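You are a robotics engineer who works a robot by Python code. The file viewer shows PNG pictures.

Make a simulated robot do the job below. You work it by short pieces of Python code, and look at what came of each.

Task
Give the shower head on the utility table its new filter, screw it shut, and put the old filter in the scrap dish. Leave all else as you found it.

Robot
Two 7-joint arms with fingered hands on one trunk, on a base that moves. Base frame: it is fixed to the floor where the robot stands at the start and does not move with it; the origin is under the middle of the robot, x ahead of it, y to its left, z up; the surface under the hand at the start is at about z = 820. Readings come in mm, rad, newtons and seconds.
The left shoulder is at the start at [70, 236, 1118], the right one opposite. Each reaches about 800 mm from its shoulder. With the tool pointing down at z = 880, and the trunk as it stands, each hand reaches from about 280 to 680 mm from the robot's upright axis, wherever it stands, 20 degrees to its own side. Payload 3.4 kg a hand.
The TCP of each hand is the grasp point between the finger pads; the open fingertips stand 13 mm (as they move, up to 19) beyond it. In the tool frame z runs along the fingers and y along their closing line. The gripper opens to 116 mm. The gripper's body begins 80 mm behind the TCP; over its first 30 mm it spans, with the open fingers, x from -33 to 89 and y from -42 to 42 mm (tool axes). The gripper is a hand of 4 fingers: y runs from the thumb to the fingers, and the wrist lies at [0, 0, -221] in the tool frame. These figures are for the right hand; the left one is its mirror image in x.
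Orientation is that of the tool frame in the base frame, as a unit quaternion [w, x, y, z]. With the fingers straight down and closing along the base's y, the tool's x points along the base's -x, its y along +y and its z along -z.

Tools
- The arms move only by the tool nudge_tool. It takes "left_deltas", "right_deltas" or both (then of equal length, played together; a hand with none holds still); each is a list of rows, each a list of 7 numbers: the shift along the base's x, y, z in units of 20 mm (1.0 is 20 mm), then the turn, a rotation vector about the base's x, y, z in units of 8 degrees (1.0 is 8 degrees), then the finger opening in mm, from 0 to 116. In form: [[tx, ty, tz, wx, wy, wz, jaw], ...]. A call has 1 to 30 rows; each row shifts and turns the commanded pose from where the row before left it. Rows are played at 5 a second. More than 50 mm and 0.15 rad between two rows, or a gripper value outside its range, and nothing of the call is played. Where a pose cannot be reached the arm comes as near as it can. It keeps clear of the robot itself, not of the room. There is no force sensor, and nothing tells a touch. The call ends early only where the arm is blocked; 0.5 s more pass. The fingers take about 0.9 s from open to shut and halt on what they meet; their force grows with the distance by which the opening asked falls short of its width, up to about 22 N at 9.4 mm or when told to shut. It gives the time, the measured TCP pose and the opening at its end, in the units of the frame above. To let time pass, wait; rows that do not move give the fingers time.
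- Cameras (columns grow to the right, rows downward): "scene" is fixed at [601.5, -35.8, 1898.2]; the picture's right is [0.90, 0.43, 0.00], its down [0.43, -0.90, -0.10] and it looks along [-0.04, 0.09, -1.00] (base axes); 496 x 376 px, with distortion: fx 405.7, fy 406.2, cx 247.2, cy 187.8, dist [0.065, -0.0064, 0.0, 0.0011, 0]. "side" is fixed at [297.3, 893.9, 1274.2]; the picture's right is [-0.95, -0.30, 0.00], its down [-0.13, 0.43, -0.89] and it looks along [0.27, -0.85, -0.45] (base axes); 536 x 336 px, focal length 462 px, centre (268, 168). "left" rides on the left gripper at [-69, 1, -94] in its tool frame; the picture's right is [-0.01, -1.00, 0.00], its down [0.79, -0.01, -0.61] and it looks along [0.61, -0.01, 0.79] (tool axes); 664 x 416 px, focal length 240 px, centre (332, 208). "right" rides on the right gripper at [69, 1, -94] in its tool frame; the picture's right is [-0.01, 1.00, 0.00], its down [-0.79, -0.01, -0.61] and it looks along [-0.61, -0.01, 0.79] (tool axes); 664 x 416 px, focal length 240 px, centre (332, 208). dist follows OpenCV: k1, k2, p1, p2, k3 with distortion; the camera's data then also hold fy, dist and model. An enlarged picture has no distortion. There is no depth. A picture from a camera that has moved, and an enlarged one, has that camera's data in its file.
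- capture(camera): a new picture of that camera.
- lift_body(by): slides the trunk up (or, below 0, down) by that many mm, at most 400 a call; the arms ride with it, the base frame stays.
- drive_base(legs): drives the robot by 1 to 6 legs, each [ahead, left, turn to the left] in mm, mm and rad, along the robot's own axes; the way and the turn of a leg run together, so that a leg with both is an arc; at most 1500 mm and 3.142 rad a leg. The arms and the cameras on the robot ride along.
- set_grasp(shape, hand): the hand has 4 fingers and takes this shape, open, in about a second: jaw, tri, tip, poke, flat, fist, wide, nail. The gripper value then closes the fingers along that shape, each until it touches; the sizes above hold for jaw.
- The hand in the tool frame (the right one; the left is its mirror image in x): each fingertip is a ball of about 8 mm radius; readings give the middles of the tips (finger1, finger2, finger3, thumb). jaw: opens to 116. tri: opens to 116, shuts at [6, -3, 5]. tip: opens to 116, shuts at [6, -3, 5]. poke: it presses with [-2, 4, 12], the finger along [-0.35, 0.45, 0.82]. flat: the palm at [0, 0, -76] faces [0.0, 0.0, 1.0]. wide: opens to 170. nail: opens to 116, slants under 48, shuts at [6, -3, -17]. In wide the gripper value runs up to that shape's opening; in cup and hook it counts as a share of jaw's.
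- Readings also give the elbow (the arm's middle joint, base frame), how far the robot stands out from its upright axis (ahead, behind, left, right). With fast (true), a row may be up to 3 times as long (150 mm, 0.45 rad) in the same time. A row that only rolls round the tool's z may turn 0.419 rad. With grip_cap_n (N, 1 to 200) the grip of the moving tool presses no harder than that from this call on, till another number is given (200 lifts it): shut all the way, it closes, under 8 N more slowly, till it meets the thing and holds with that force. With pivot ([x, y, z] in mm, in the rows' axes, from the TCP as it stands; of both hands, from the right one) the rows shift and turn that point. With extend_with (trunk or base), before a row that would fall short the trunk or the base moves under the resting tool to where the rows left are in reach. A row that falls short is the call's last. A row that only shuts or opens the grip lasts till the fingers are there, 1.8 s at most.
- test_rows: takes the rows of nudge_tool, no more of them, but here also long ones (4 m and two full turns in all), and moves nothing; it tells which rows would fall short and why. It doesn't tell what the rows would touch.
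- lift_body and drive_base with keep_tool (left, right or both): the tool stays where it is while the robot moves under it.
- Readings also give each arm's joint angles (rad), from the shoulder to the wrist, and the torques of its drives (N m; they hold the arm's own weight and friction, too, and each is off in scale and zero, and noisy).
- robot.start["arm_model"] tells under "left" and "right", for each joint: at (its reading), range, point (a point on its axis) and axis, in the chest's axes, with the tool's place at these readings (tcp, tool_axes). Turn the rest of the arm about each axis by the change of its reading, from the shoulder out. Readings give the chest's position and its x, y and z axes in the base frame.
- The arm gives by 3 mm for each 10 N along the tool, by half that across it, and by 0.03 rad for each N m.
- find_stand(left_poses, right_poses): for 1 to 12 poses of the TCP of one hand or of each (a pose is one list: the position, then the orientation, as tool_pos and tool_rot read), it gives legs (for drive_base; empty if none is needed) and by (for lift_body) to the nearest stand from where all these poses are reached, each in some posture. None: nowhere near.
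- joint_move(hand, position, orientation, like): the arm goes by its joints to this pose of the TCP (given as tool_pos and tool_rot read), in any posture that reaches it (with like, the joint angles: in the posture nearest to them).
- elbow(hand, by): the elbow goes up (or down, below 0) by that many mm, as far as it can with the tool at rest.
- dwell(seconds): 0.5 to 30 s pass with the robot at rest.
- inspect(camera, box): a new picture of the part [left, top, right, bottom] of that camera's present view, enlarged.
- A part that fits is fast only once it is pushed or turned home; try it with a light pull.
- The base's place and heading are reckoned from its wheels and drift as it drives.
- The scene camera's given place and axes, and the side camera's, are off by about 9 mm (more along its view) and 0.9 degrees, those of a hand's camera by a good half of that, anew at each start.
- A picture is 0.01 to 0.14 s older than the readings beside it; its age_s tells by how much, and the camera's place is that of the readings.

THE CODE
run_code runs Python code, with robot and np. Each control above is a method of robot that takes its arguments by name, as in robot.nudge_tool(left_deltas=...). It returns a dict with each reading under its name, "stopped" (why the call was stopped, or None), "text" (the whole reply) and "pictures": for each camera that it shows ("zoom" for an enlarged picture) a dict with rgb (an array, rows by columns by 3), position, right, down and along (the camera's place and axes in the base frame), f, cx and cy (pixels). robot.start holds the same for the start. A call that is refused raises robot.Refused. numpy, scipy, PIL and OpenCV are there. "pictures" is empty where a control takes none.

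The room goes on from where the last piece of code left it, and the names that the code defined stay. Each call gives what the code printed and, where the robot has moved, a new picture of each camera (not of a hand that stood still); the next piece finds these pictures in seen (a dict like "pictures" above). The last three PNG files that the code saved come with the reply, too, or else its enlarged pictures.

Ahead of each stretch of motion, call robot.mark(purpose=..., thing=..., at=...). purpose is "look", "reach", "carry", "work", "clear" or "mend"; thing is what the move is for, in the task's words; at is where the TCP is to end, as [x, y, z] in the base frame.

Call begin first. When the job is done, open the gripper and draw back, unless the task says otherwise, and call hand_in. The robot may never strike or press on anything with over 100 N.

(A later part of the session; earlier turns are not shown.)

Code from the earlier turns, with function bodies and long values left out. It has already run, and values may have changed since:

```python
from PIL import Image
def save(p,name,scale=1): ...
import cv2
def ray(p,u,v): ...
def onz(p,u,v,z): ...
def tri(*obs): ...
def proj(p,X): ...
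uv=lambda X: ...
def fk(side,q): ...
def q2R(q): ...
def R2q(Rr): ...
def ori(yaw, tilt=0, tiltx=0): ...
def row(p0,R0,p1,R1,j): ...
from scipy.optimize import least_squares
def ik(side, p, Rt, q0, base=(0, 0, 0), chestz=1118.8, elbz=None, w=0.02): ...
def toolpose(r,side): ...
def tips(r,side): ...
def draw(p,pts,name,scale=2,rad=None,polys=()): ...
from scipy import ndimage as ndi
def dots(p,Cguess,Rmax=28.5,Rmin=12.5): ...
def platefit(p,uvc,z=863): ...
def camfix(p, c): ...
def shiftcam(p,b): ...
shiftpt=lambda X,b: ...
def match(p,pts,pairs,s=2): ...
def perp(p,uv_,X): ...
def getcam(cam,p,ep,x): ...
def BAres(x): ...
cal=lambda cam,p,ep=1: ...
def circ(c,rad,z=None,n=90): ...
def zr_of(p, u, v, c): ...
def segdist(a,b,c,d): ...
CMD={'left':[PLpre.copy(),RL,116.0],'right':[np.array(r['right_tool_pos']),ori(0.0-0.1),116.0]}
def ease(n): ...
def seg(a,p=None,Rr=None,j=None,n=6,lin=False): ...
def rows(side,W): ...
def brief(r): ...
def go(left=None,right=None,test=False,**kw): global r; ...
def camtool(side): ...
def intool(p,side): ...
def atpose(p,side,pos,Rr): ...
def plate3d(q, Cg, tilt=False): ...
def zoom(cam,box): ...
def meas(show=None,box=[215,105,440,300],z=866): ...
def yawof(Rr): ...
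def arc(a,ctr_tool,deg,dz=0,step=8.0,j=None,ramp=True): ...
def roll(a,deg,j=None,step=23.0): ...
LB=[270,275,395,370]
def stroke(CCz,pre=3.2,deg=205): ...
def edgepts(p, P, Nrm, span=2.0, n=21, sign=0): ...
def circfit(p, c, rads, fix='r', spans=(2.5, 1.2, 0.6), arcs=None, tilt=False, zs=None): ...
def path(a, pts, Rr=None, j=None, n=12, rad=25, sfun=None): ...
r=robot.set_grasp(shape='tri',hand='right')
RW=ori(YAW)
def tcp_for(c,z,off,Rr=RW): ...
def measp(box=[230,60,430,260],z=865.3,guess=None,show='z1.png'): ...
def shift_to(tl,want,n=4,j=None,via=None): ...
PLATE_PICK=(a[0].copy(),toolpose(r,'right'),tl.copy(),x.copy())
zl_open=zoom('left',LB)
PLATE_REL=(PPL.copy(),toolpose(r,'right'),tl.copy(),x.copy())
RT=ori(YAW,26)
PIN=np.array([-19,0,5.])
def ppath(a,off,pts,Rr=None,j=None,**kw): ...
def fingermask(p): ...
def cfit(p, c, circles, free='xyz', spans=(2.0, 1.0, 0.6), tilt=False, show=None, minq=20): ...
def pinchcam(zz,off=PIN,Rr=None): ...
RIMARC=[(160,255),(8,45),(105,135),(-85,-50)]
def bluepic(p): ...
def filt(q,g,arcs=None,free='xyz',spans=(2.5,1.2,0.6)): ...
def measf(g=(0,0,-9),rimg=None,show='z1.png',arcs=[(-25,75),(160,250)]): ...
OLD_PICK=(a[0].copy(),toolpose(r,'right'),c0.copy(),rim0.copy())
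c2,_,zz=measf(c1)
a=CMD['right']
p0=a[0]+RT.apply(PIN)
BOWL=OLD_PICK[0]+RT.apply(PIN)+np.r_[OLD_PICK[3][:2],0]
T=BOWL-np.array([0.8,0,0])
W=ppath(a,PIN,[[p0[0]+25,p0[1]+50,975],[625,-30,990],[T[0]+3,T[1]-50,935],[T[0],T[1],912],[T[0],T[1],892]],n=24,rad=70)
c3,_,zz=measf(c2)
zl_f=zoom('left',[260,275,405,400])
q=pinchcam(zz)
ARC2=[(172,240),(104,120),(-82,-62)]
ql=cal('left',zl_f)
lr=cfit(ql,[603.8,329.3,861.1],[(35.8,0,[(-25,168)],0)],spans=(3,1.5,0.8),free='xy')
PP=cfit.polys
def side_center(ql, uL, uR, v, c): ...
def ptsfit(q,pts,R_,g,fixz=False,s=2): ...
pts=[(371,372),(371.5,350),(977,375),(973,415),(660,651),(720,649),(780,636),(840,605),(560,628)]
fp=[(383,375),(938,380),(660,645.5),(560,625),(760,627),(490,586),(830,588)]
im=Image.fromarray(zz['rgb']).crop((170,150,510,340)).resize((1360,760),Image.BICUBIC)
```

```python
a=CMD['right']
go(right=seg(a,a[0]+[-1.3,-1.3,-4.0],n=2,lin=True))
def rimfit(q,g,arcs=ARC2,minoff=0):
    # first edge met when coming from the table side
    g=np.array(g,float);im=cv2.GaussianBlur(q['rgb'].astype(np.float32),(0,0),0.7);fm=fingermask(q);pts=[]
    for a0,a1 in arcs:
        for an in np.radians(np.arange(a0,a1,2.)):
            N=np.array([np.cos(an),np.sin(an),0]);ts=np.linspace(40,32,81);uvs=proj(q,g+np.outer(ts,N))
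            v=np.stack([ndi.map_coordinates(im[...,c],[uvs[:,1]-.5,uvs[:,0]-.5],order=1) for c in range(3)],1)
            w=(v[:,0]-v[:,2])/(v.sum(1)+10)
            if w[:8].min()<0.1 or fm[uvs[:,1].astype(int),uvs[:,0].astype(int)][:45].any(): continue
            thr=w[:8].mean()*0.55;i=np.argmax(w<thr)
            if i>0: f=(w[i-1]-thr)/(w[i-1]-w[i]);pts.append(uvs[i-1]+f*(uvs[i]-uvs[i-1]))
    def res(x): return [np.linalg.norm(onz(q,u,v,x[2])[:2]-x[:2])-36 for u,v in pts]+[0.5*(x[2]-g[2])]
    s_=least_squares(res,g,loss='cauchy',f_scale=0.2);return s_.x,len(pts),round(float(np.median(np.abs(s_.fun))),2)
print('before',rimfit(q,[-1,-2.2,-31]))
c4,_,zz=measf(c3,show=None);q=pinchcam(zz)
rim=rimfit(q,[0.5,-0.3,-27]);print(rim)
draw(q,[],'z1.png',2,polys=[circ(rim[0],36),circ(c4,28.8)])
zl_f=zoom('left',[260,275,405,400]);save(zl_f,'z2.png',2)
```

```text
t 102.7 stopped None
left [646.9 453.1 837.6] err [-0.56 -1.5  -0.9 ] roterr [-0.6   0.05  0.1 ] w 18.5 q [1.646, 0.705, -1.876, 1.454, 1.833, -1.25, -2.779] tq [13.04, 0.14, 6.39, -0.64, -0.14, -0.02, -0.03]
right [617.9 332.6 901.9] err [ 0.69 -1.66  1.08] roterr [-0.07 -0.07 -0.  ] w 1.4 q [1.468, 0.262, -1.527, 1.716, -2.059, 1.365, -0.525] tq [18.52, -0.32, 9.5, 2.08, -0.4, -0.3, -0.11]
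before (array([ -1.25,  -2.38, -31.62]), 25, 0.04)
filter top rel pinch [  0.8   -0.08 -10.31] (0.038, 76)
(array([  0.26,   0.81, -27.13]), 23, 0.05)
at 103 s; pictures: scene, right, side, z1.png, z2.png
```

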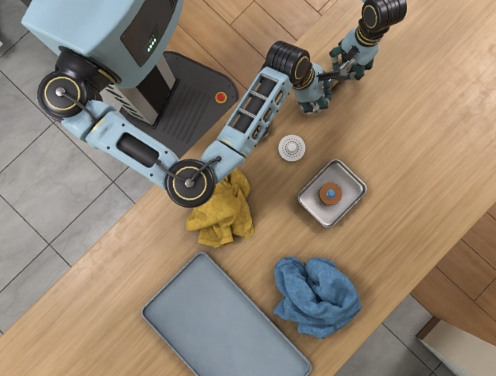

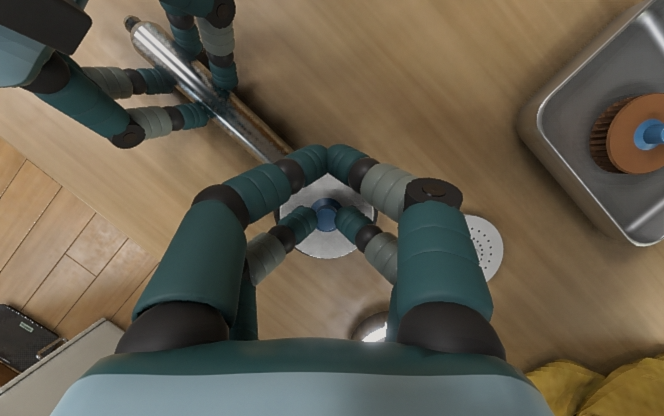

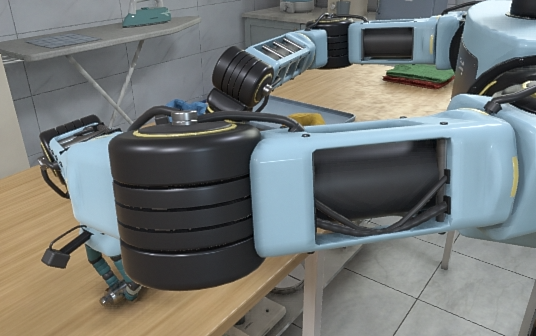

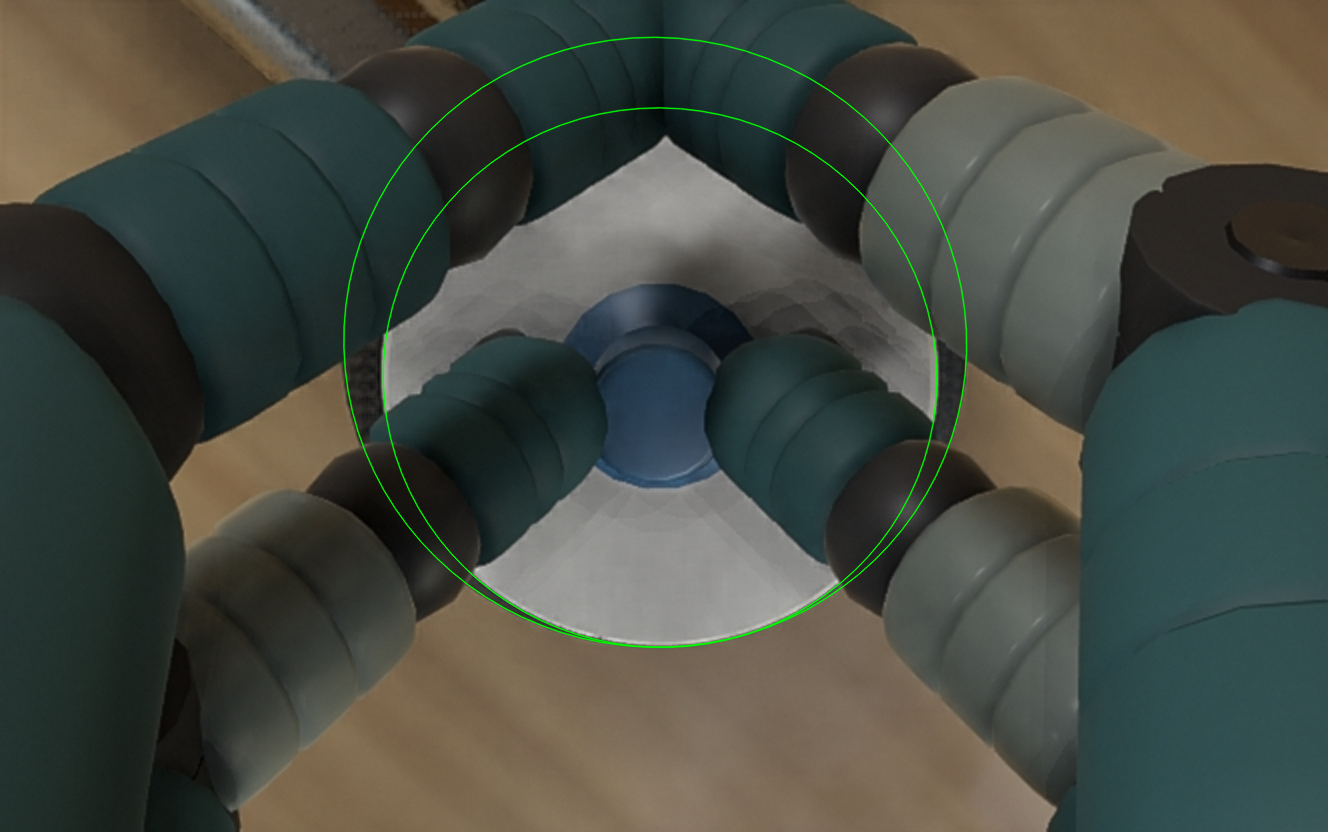

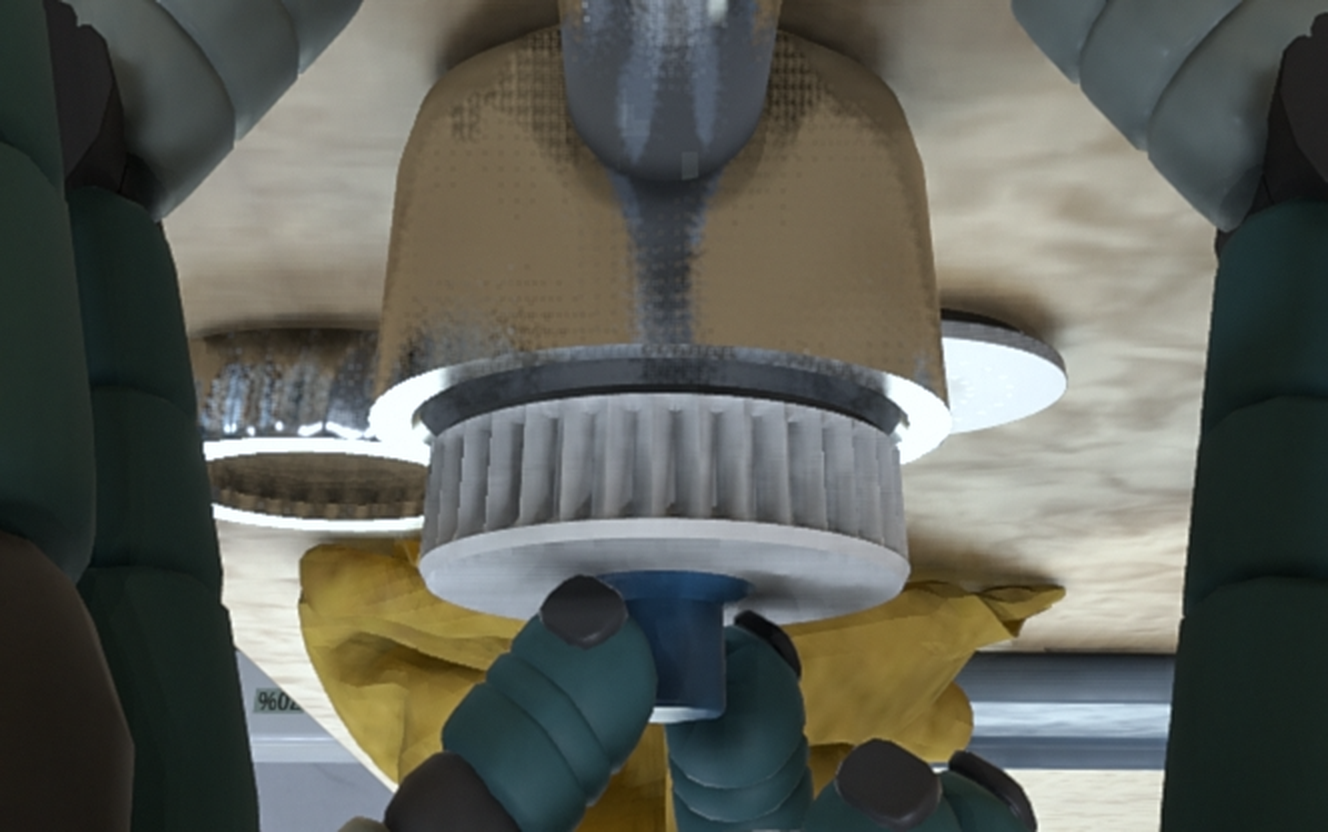

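```python
a=CMD['right']
W=seg(a,a[0]+[-0.55,0.8,-1.5],n=1,lin=True);W+=seg(W[-1],a[0]+[-0.55,0.8,-12],n=4,lin=True)
go(right=W)
c5,_,zz=measf(c3,show=None);q=pinchcam(zz)
rim=rimfit(q,[0.8,0,-15.1]);print(rim)
draw(q,[],'z1.png',2,polys=[circ(rim[0],36),circ(c5,28.8)])
zl_f=zoom('left',[260,275,405,400]);save(zl_f,'z2.png',2)
```

```text
t 104.0 stopped None
left [647.  453.2 837.5] err [-0.46 -1.4  -1.  ] roterr [-0.6   0.05  0.1 ] w 18.5 q [1.646, 0.705, -1.876, 1.454, 1.833, -1.25, -2.779] tq [13.34, 0.27, 6.19, -0.67, -0.21, 0.0, 0.03]
right [616.1 334.1 891.3] err [-0.56 -0.96  2.48] roterr [-0.07 -0.07 -0.  ] w 1.4 q [1.452, 0.26, -1.543, 1.716, -2.079, 1.351, -0.515] tq [18.28, -1.03, 9.43, 1.64, -0.39, -0.27, -0.1]
filter top rel pinch [  0.87  -0.06 -10.75] (0.043, 76)
(array([  1.63,  -0.25, -17.16]), 24, 0.02)
at 104 s; pictures: scene, right, side, z1.png, z2.png
```

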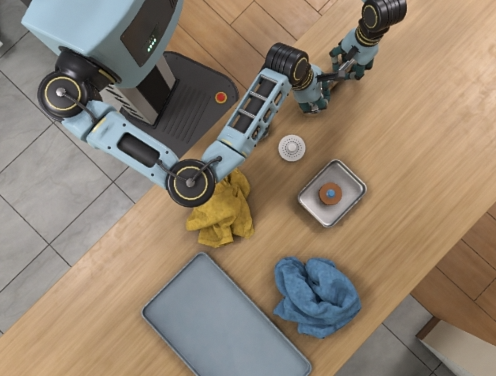

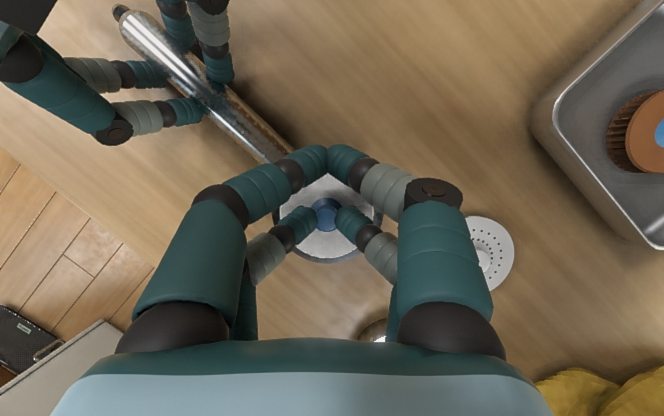

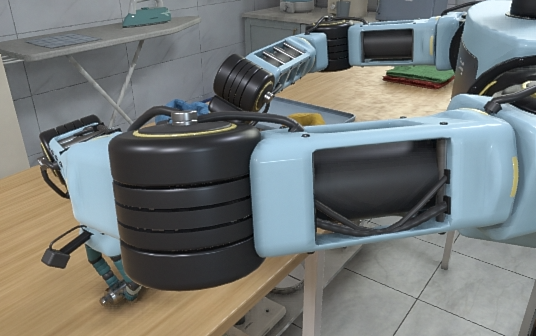

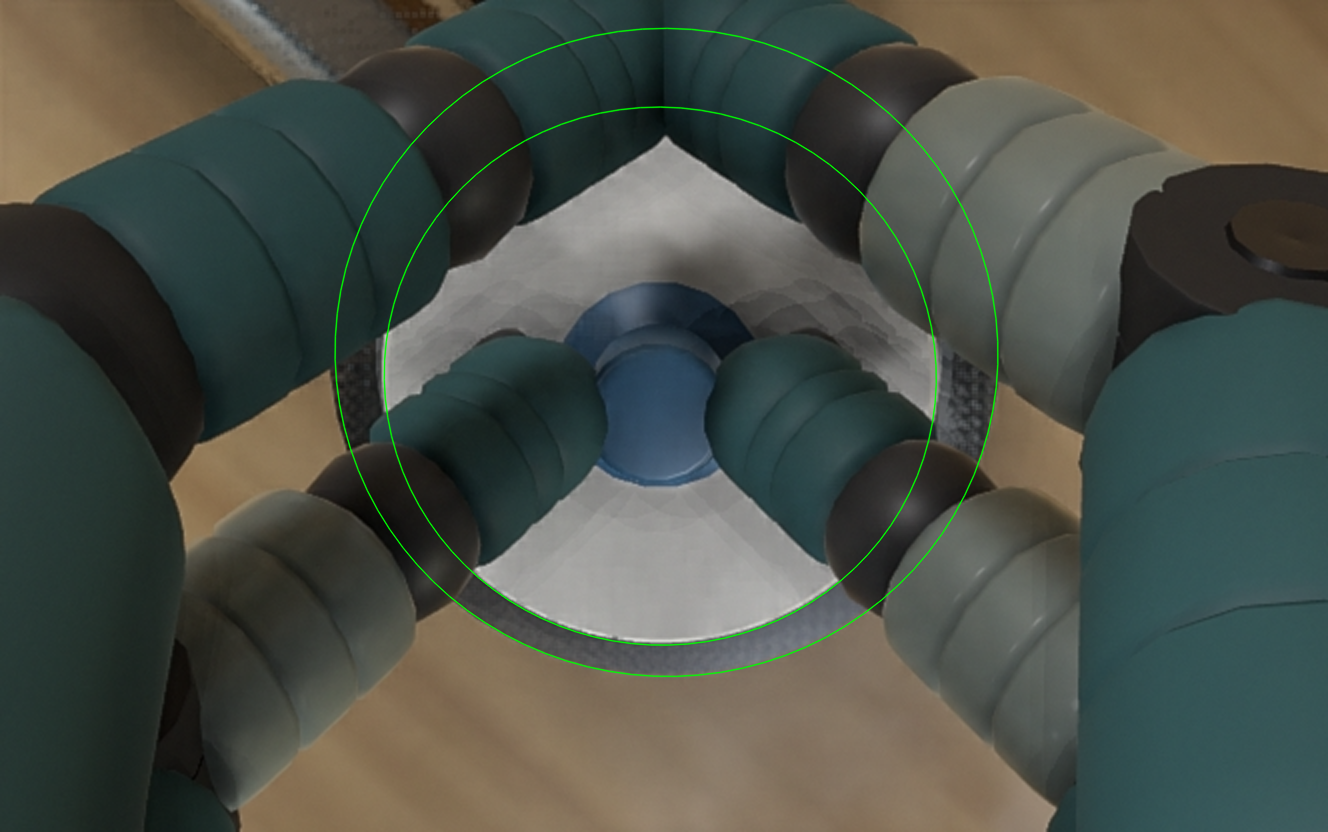

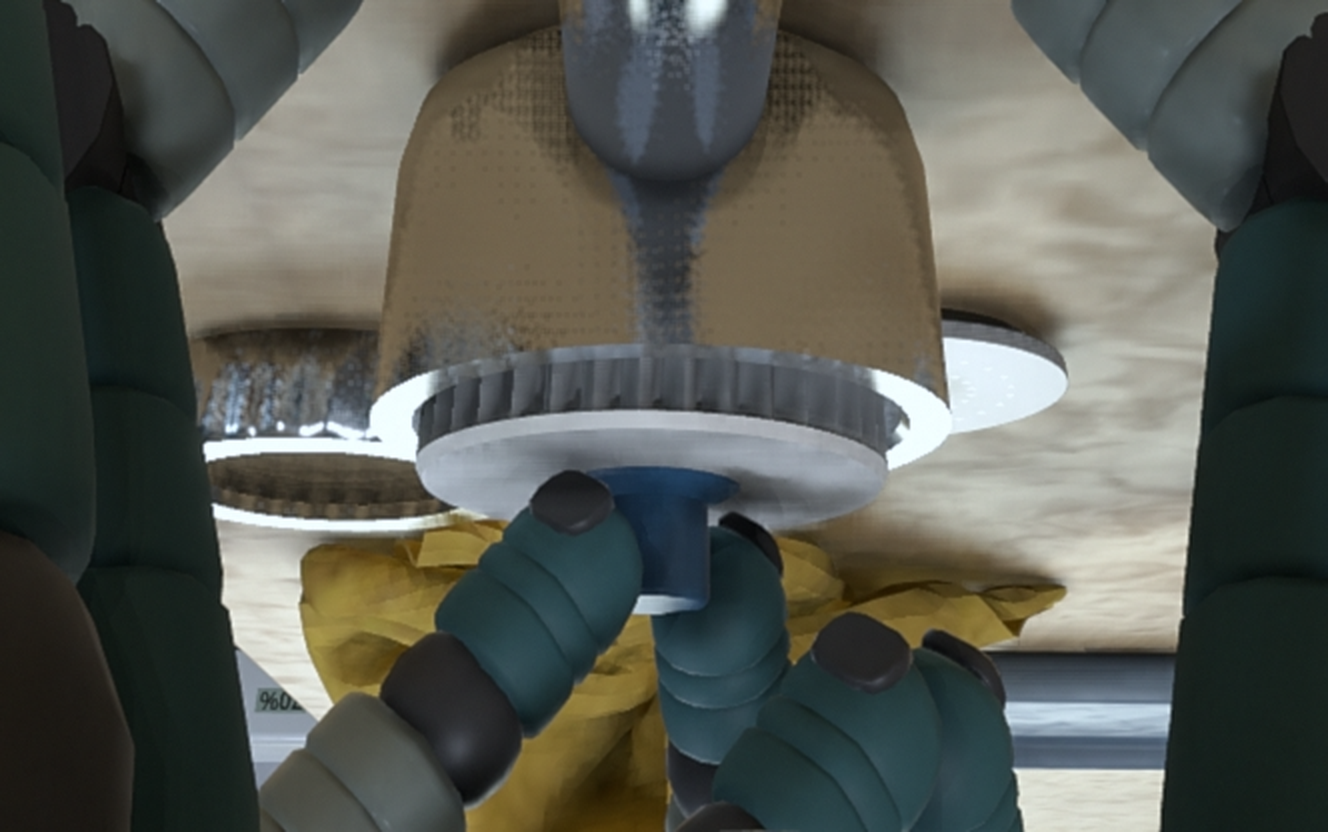

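```python
a=CMD['right']
W=seg(a,a[0]+[0.8,-0.25,-3],n=1,lin=True);W+=seg(W[-1],a[0]+[0.9,-0.25,-21.3],n=6,lin=True)
go(right=W)
c6,_,zz=measf(c3,show=None);q=pinchcam(zz)
rim=rimfit(q,[0.8,0,2.8]);print(rim,'top below rim',rim[0][2]-c6[2])
draw(q,[],'z1.png',2,polys=[circ(rim[0],36),circ(c6,28.8)])
zl_f=zoom('left',LB);save(zl_f,'z2.png',1.5)
```

```text
t 105.6 stopped None
left [646.7 453.3 837.5] err [-0.76 -1.3  -1.  ] roterr [-0.6   0.05  0.1 ] w 18.5 q [1.646, 0.705, -1.876, 1.452, 1.833, -1.25, -2.78] tq [13.16, -0.68, 6.53, -0.79, -0.08, 0.06, -0.05]
right [614.8 334.7 872.1] err [-2.76 -0.11  4.58] roterr [-0.04 -0.06 -0.11] w 1.0 q [1.422, 0.258, -1.571, 1.703, -2.115, 1.318, -0.508] tq [14.23, -1.49, 5.87, 1.41, -0.03, -0.16, -0.13]
filter top rel pinch [  0.86  -0.11 -10.29] (0.044, 76)
(array([ 1.74, -0.27,  2.93]), 21, 0.03) top below rim 13.220855199346188
at 106 s; pictures: scene, right, side, z1.png, z2.png
```

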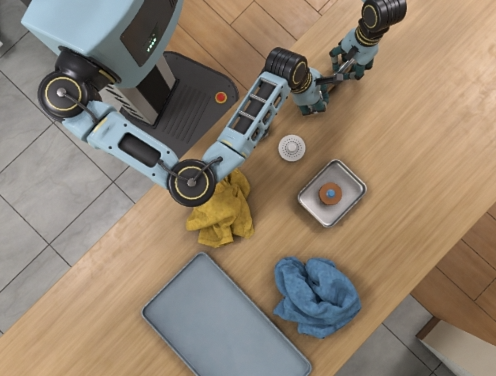

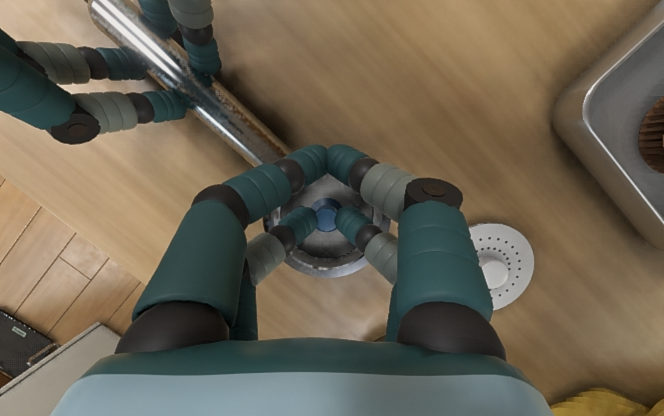

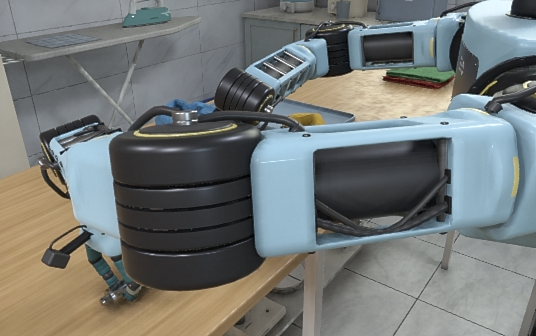

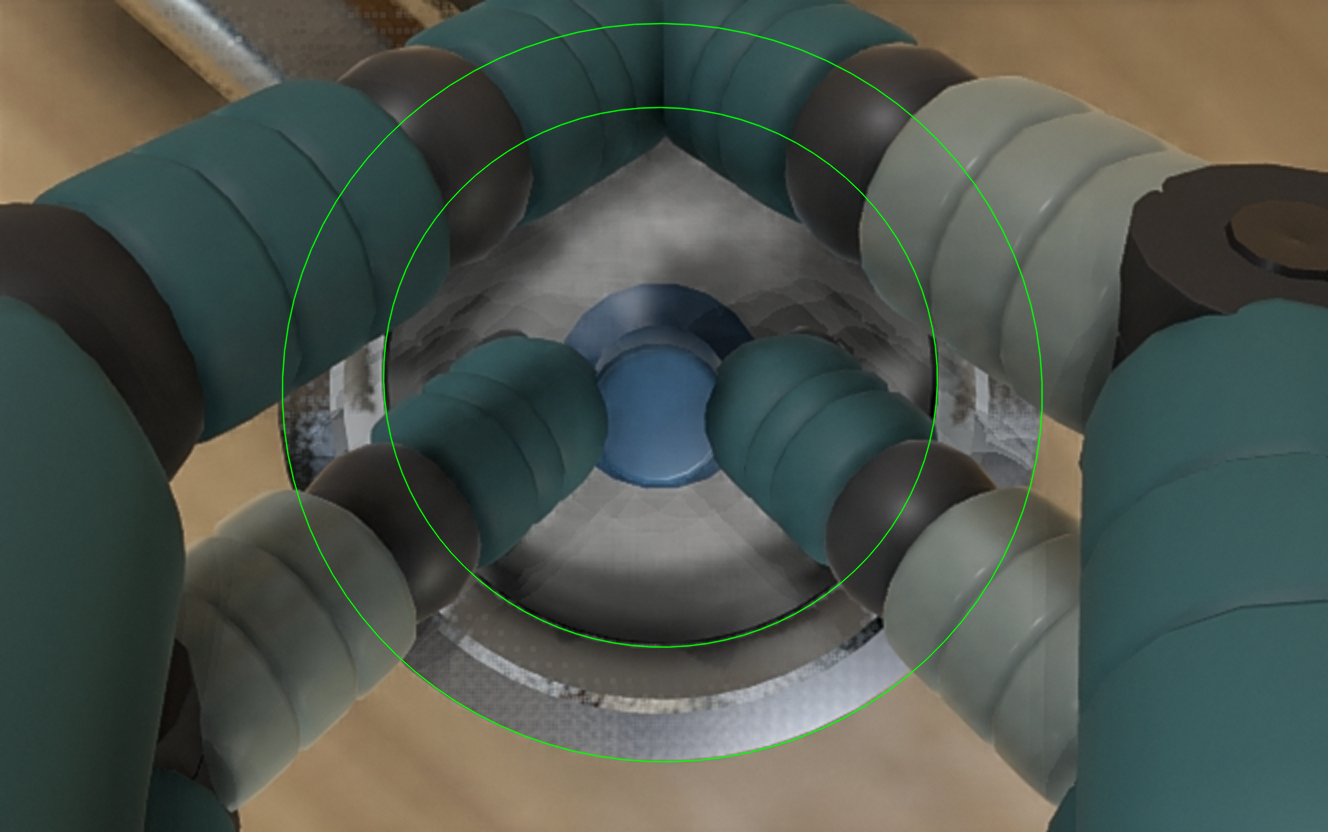

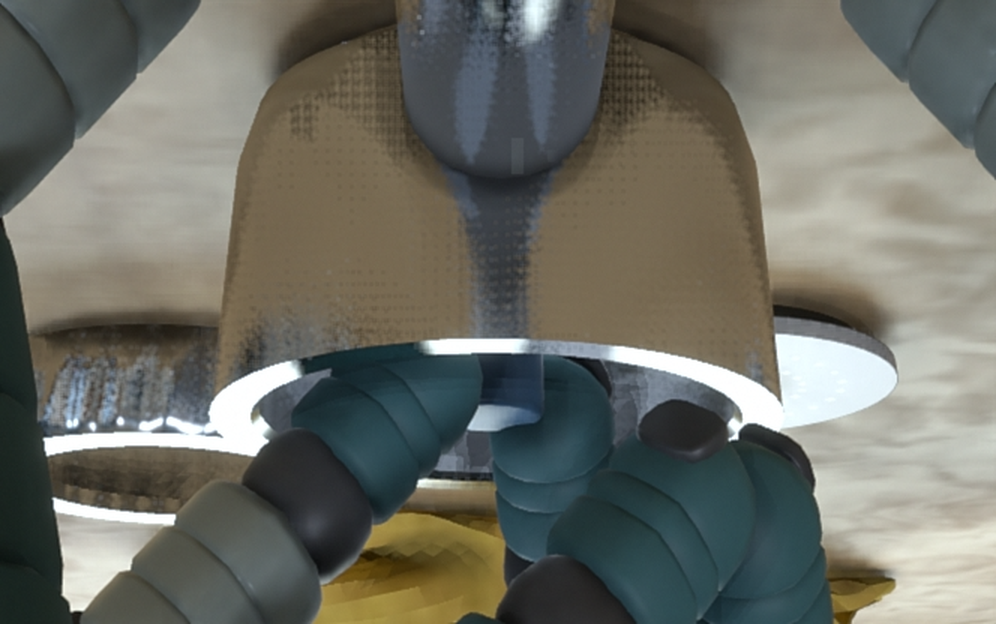

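```python
a=CMD['right'];p=a[0]+[-0.5,0,2.5]
robot.mark(purpose='clear',thing='new filter',at=(p+[0,0,25]).tolist())
W=[[p,RT,0],[p,RT,18]]
W+=seg(W[-1],p+[0,0,18],n=3,lin=True)
go(right=W)
zz=zoom('right',[255,140,400,280]);q=pinchcam(zz)
rim=cfit(q,[1,0,-16],[(36.0,0,RIMARC,0)]);col=filt(q,rim[0]+[0,0,-13],[(-40,280)]);print(rim,col,col[0]-rim[0])
save(zz,'z1.png',1.5)
PP2=PLATE_REL[0]+RW.apply([0.4,0.55,1.2])
a=CMD['right'];FP=np.array([19,0,5.]);p0=a[0]+RT.apply(PIN);pe=PP2+RW.apply(PIN)
W=ppath(a,PIN,[[p0[0]-3,p0[1]-10,893],[pe[0],pe[1]+8,890],pe+[0,0,9]],RW,36,n=11,rad=30)
W+=seg(W[-1],PP2,n=3,lin=True)
print([np.round(w[0]+w[1].apply(PIN)) for w in W])
robot.mark(purpose='reach',thing='spray plate',at=PP2.tolist())
go(right=W)
p,Rr=toolpose(r,'right');x,tl,q=measp(guess=p+Rr.apply([19.,0.5,13.5]),show='z2.png')
zl_n=zoom('left',LB);Image.fromarray(np.vstack([zl_open['rgb'][150:380],zl_n['rgb'][150:380]])).resize((1328,920),Image.LANCZOS).save('z3.png')
```

```text
t 107.6 stopped None
left [647.  453.3 837.6] err [-0.46 -1.3  -0.9 ] roterr [-0.6   0.05  0.1 ] w 18.5 q [1.646, 0.705, -1.876, 1.454, 1.833, -1.25, -2.78] tq [13.11, -0.35, 6.32, -0.64, -0.12, 0.02, 0.01]
right [615.5 334.8 888.9] err [-1.56 -0.01  0.88] roterr [-0.07 -0.07 -0.  ] w 17.9 q [1.45, 0.257, -1.546, 1.714, -2.082, 1.347, -0.513] tq [19.67, -1.47, 9.69, 1.74, -0.45, -0.21, -0.15]
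(array([  2.64,  -0.65, -13.69]), array([36.]), array([0., 0.]), 0.047, 74) (array([  1.3 ,  -1.05, -28.32]), array([10.9]), array([0., 0.]), 0.031, 128) [ -1.34  -0.39 -14.64]
[array([603., 325., 881.]), array([600., 316., 889.]), array([597., 300., 892.]), array([593., 281., 892.]), array([589., 259., 892.]), array([584., 237., 891.]), array([580., 215., 889.]), array([577., 198., 880.]), array([576., 192., 864.]), array([576., 189., 852.]), array([576., 188., 846.]), array([576., 188., 843.]), array([576., 188., 840.]), array([576., 188., 837.])]
t 110.8 stopped None
left [647.2 453.2 837.6] err [-0.26 -1.4  -0.9 ] roterr [-0.6   0.05  0.1 ] w 19.0 q [1.646, 0.707, -1.876, 1.454, 1.833, -1.25, -2.779] tq [12.94, -0.6, 6.32, -0.26, 0.07, 0.02, -0.05]
right [592.2 194.7 841.6] err [-1.43 -1.59  0.  ] roterr [-0.14  0.09  0.18] w 34.5 q [1.398, 0.504, -1.531, 1.655, -1.728, 1.541, -0.864] tq [18.72, -1.08, 8.71, 2.1, -0.26, -0.15, -0.15]
plate [609.78 201.76 827.02  -3.9    0.05   0.31] n 34 0.22 | in tool [18.94  1.07 14.54]
at 111 s; pictures: scene, right, side, z1.png, z2.png, z3.png
```

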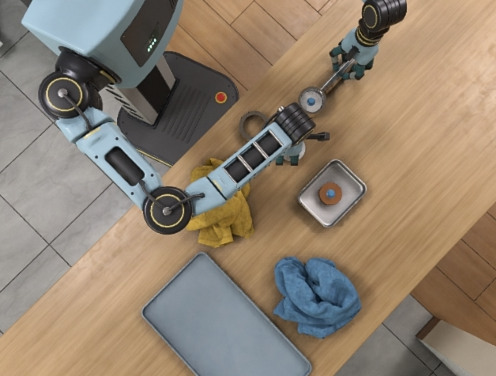

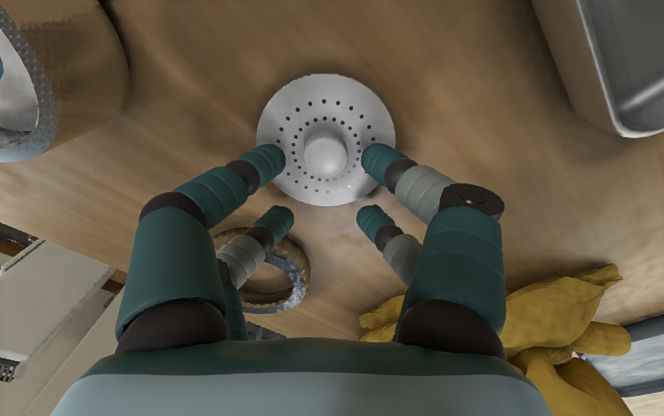

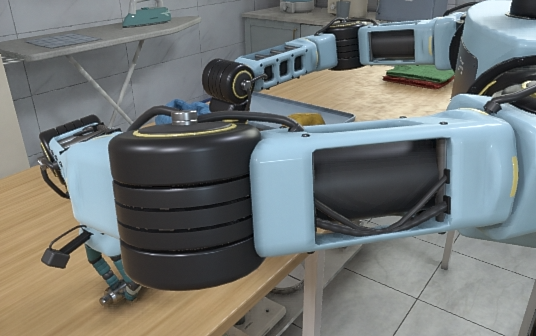

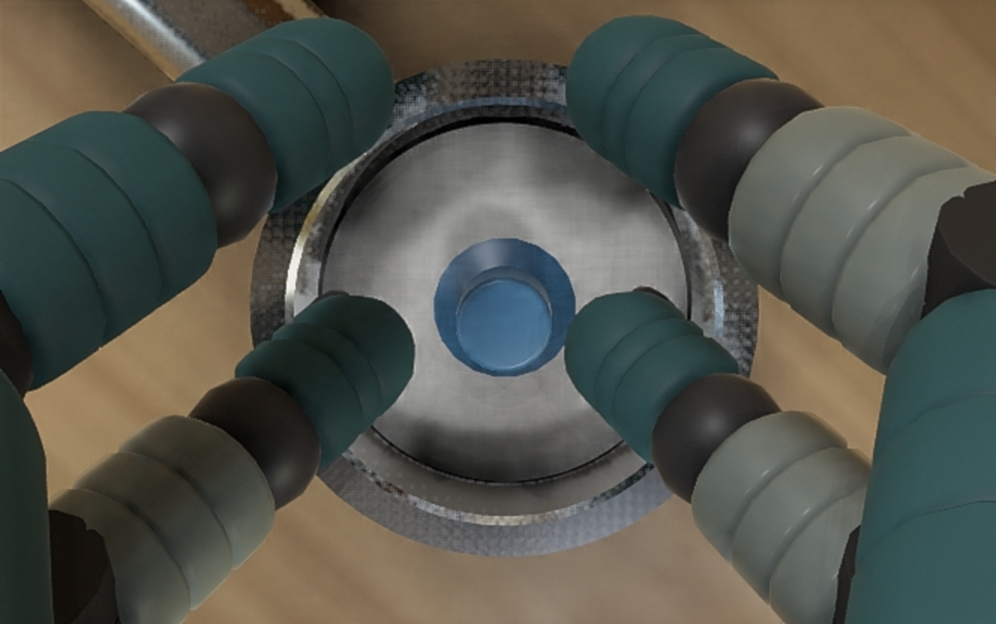

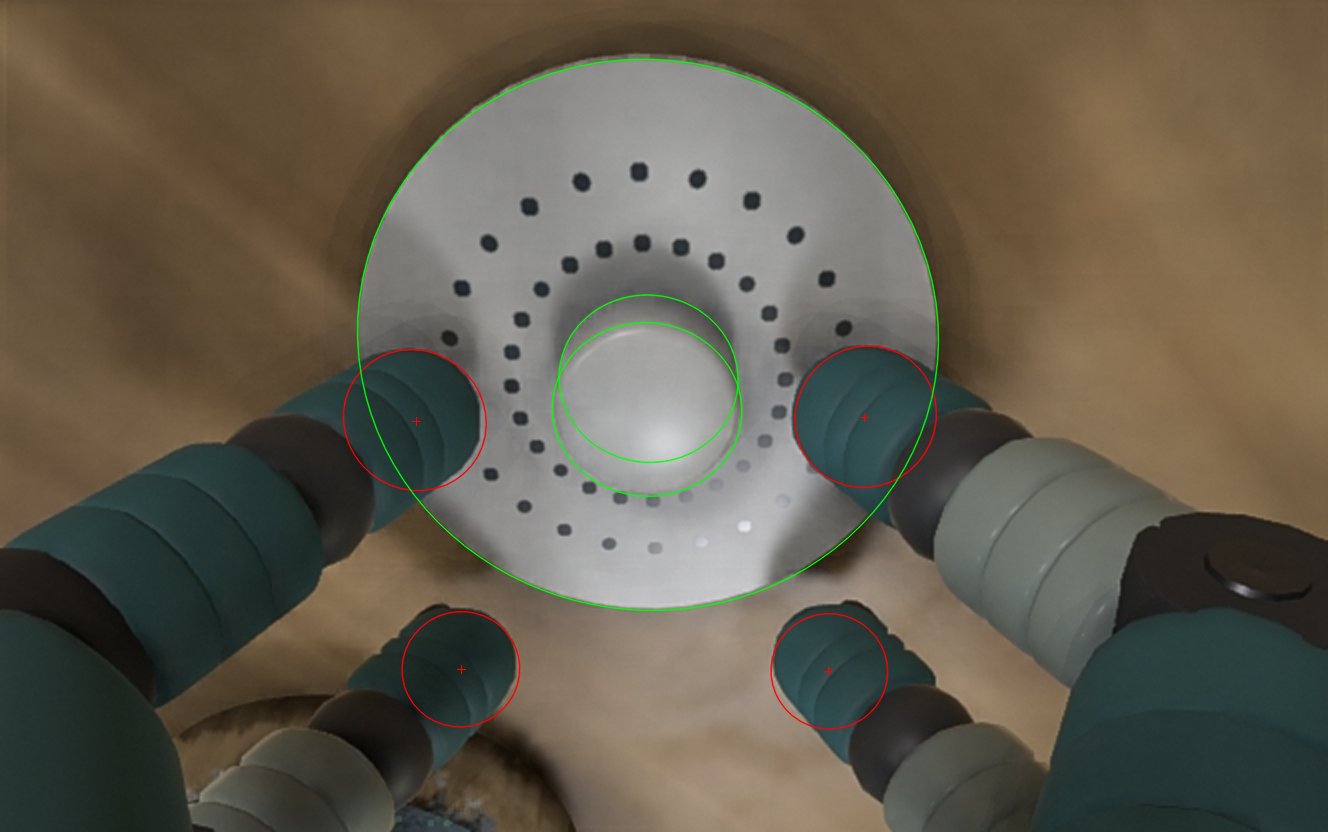

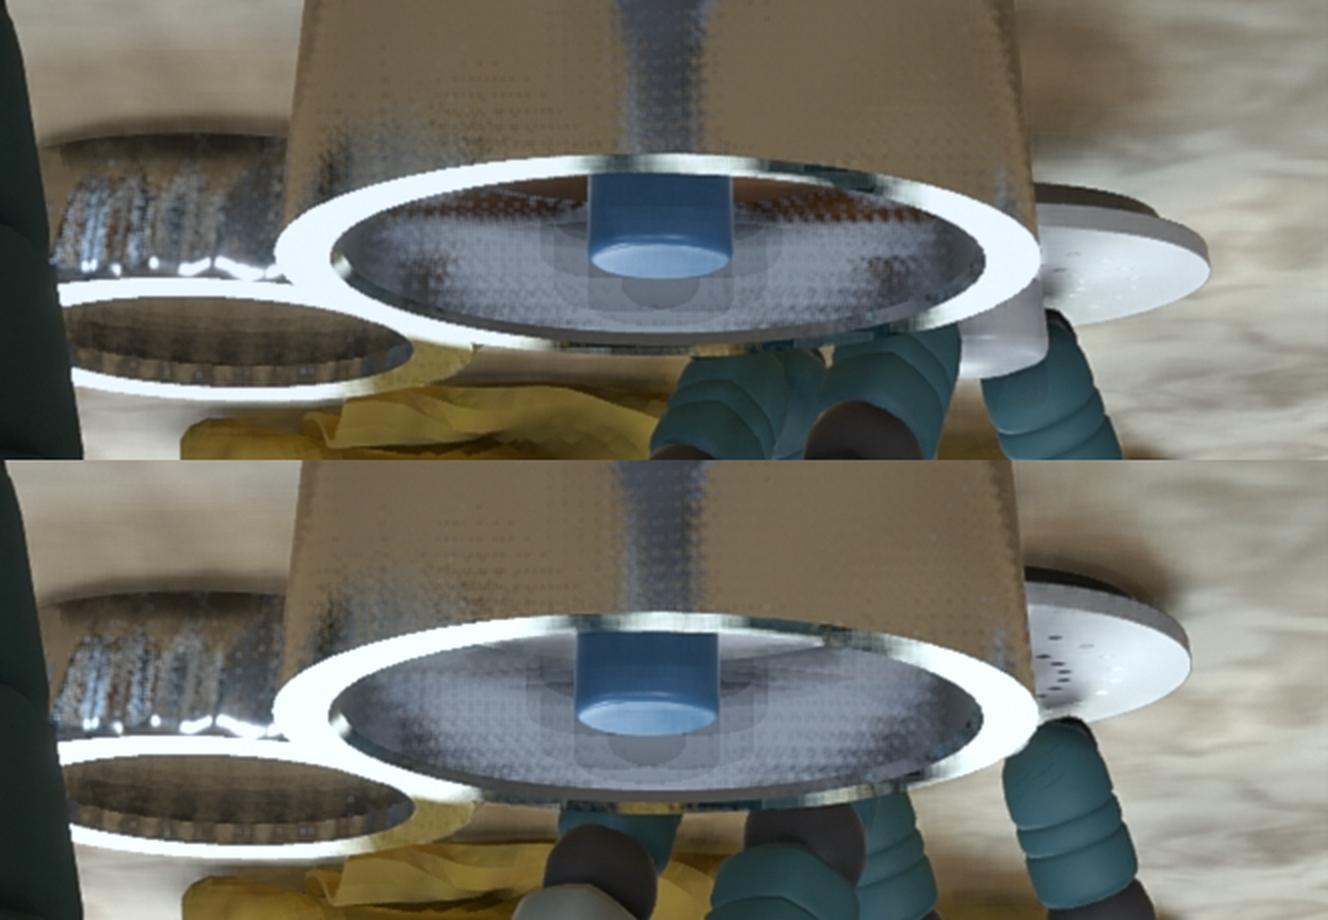

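```python
a=CMD['right'];p=a[0]+RW.apply([0,0.3,1.3])
go(right=[[p,RW,36],[p,RW,36]]+[[p,RW,0]]*5,grip_cap_n=10)
print(r['right_fingertips'])
pp,Rr=toolpose(r,'right');x,tl,q=measp(guess=pp+Rr.apply([19.,0.5,13.5]),show=None)
robot.mark(purpose='carry',thing='spray plate',at=PLATE_PICK[0].tolist())
go(right=seg(CMD['right'],p+[0,0,16],n=3,lin=True))
pp,Rr=toolpose(r,'right');x,tl,q=measp(guess=pp+Rr.apply([19.,0.5,13.5]))
print(PLATE_PICK)
```

```text
t 112.9 stopped None
left [647.  453.2 837.6] err [-0.46 -1.4  -0.9 ] roterr [-0.6   0.05  0.1 ] w 19.0 q [1.646, 0.705, -1.876, 1.452, 1.833, -1.25, -2.779] tq [13.45, 0.06, 6.27, -0.17, -0.02, -0.04, -0.05]
right [593.2 194.1 841.6] err [-0.56 -1.92  1.3 ] roterr [-0.11 -0.02  0.18] w 9.8 q [1.396, 0.506, -1.532, 1.653, -1.73, 1.538, -0.867] tq [17.44, 0.82, 7.81, 1.95, -0.31, -0.13, -0.11]
[[19.5, 16.0, 4.9], [-18.6, 5.4, 4.2], [-18.5, -5.3, 4.2], [19.9, -14.8, 5.5]]
plate [610.32 201.57 828.02  -4.08  -0.06   0.14] n 25 0.32 | in tool [18.68  0.49 13.57]
t 114.1 stopped None
left [647.1 453.1 837.6] err [-0.36 -1.5  -0.9 ] roterr [-0.6   0.05  0.1 ] w 19.0 q [1.646, 0.707, -1.876, 1.454, 1.833, -1.25, -2.779] tq [13.0, -0.59, 6.28, -0.35, -0.04, -0.02, -0.04]
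right [594.  194.8 855.7] err [ 0.24 -1.22 -0.6 ] roterr [-0.11 -0.02  0.18] w 10.5 q [1.419, 0.508, -1.515, 1.66, -1.707, 1.564, -0.864] tq [20.16, -0.23, 9.27, 1.66, -0.15, -0.08, -0.17]
plate [611.19 202.18 842.34  -4.22   0.56   0.41] n 28 0.33 | in tool [18.7   0.61 13.35]
(array([588.18, 321.66, 878.55]), (array([588.6, 320.8, 879.1]), Rotation.from_matrix(array([[ 0.9 ,  0.43, -0.  ],
                            [ 0.43, -0.9 , -0.01],
                            [-0.  ,  0.01, -1.  ]]))), array([19.36,  0.33, 13.8 ]), array([606.23, 328.69, 865.23,  -3.19,   0.07,   0.06]))
at 114 s; pictures: scene, right, side, z1.png
```

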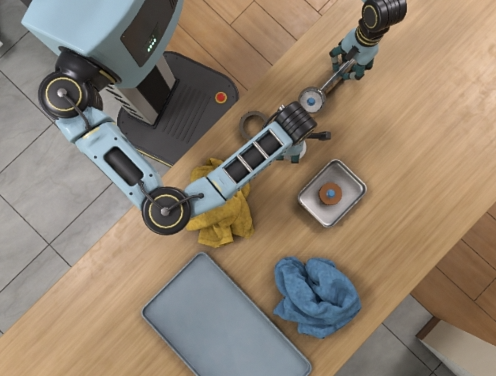

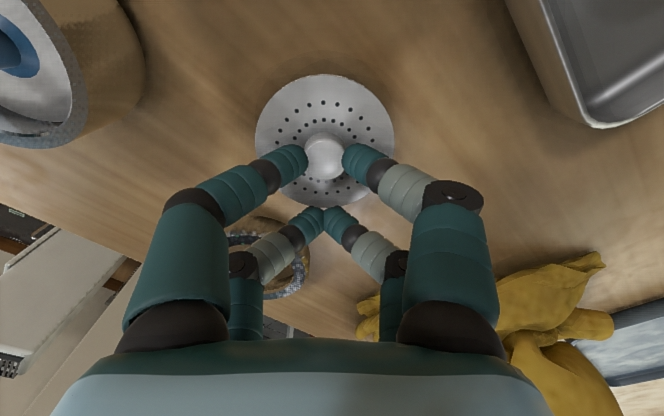

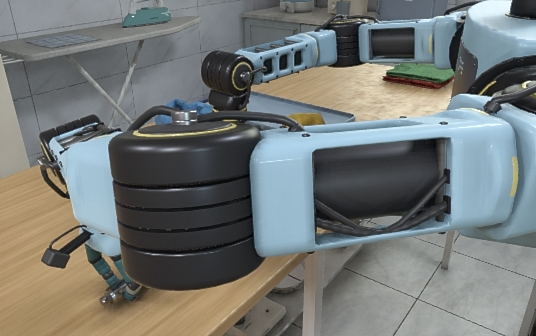

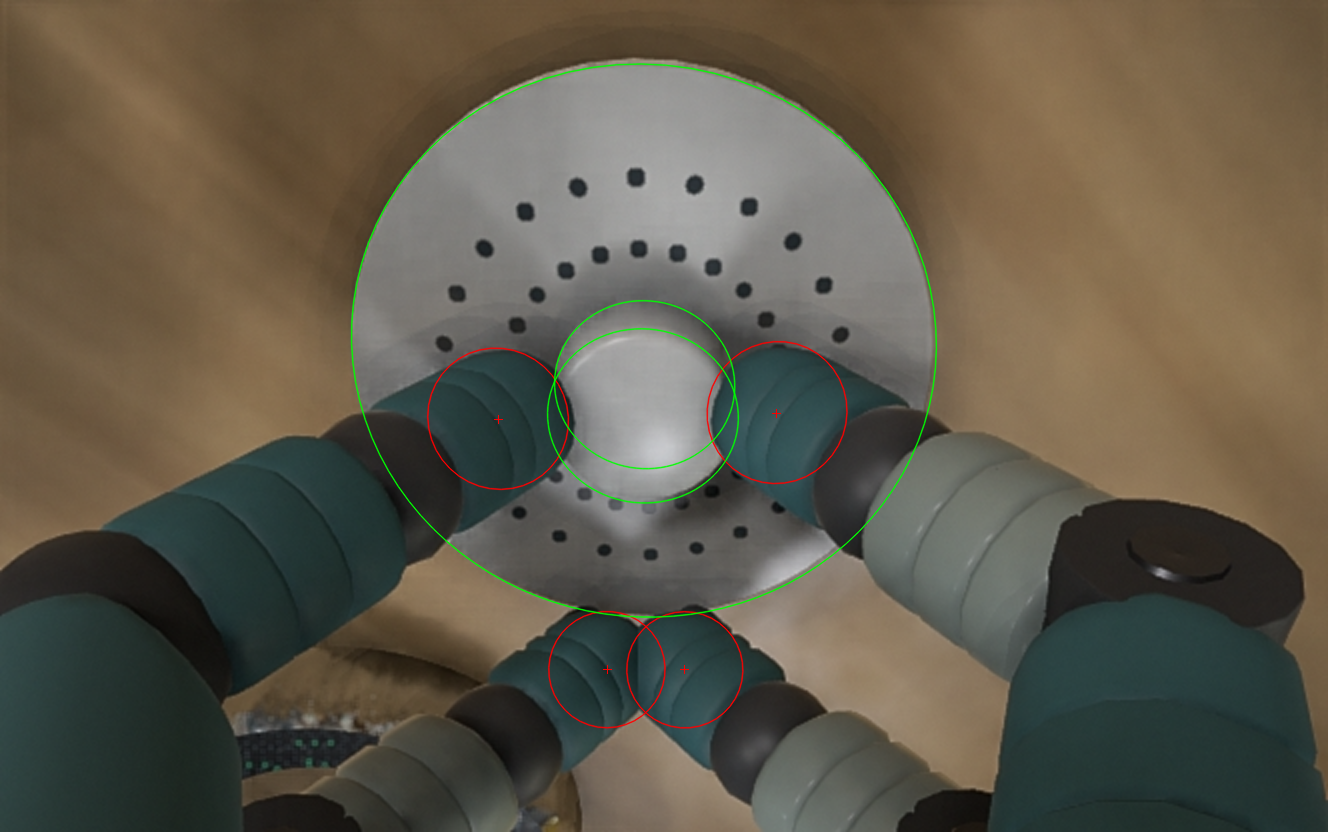

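```python
PT=PLATE_PICK[0]+[0.1,0.0,-0.4]
a=CMD['right'];p0=a[0]
W=path(a,[[p0[0],p0[1]+8,906],[PT[0],PT[1],908],PT+[0,0,9]],n=12,rad=28)
print([np.round(w[0]) for w in W])
go(right=W)
zz=zoom('right',[230,50,430,230]);q=pinchcam(zz,np.zeros(3))
xp,n,e=plate3d(q,RW.apply([18.7,0.6,13.4]),True);print('plate rel tcp',xp,n,e)
draw(q,[],'z1.png',2,polys=[circ(xp[:3],35.2),circ(xp[:3],36,xp[2]-3-9.3)])
zl_p=zoom('left',[260,275,405,400]);save(zl_p,'z2.png',2)
```

```text
[array([594., 197., 862.]), array([594., 199., 872.]), array([594., 202., 886.]), array([593., 211., 900.]), array([593., 229., 906.]), array([592., 249., 907.]), array([591., 269., 907.]), array([590., 288., 907.]), array([589., 305., 907.]), array([588., 319., 902.]), array([588., 322., 893.]), array([588., 322., 887.])]
t 116.9 stopped None
left [647.1 453.3 837.5] err [-0.36 -1.3  -1.  ] roterr [-0.6   0.05  0.1 ] w 19.0 q [1.646, 0.707, -1.876, 1.454, 1.833, -1.25, -2.777] tq [13.01, 0.31, 6.14, -0.66, -0.2, -0.06, -0.07]
right [589.5 319.8 888.5] err [ 1.22 -1.86  1.35] roterr [-0.25  0.06  0.07] w 10.5 q [1.485, 0.094, -1.499, 1.36, -1.669, 1.618, -0.754] tq [19.56, -0.06, 8.71, 2.09, -0.27, -0.18, -0.07]
plate rel tcp [ 17.26   7.4  -13.42  -4.45   0.99   0.41] 23 0.41
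at 117 s; pictures: scene, right, side, z1.png, z2.png
```

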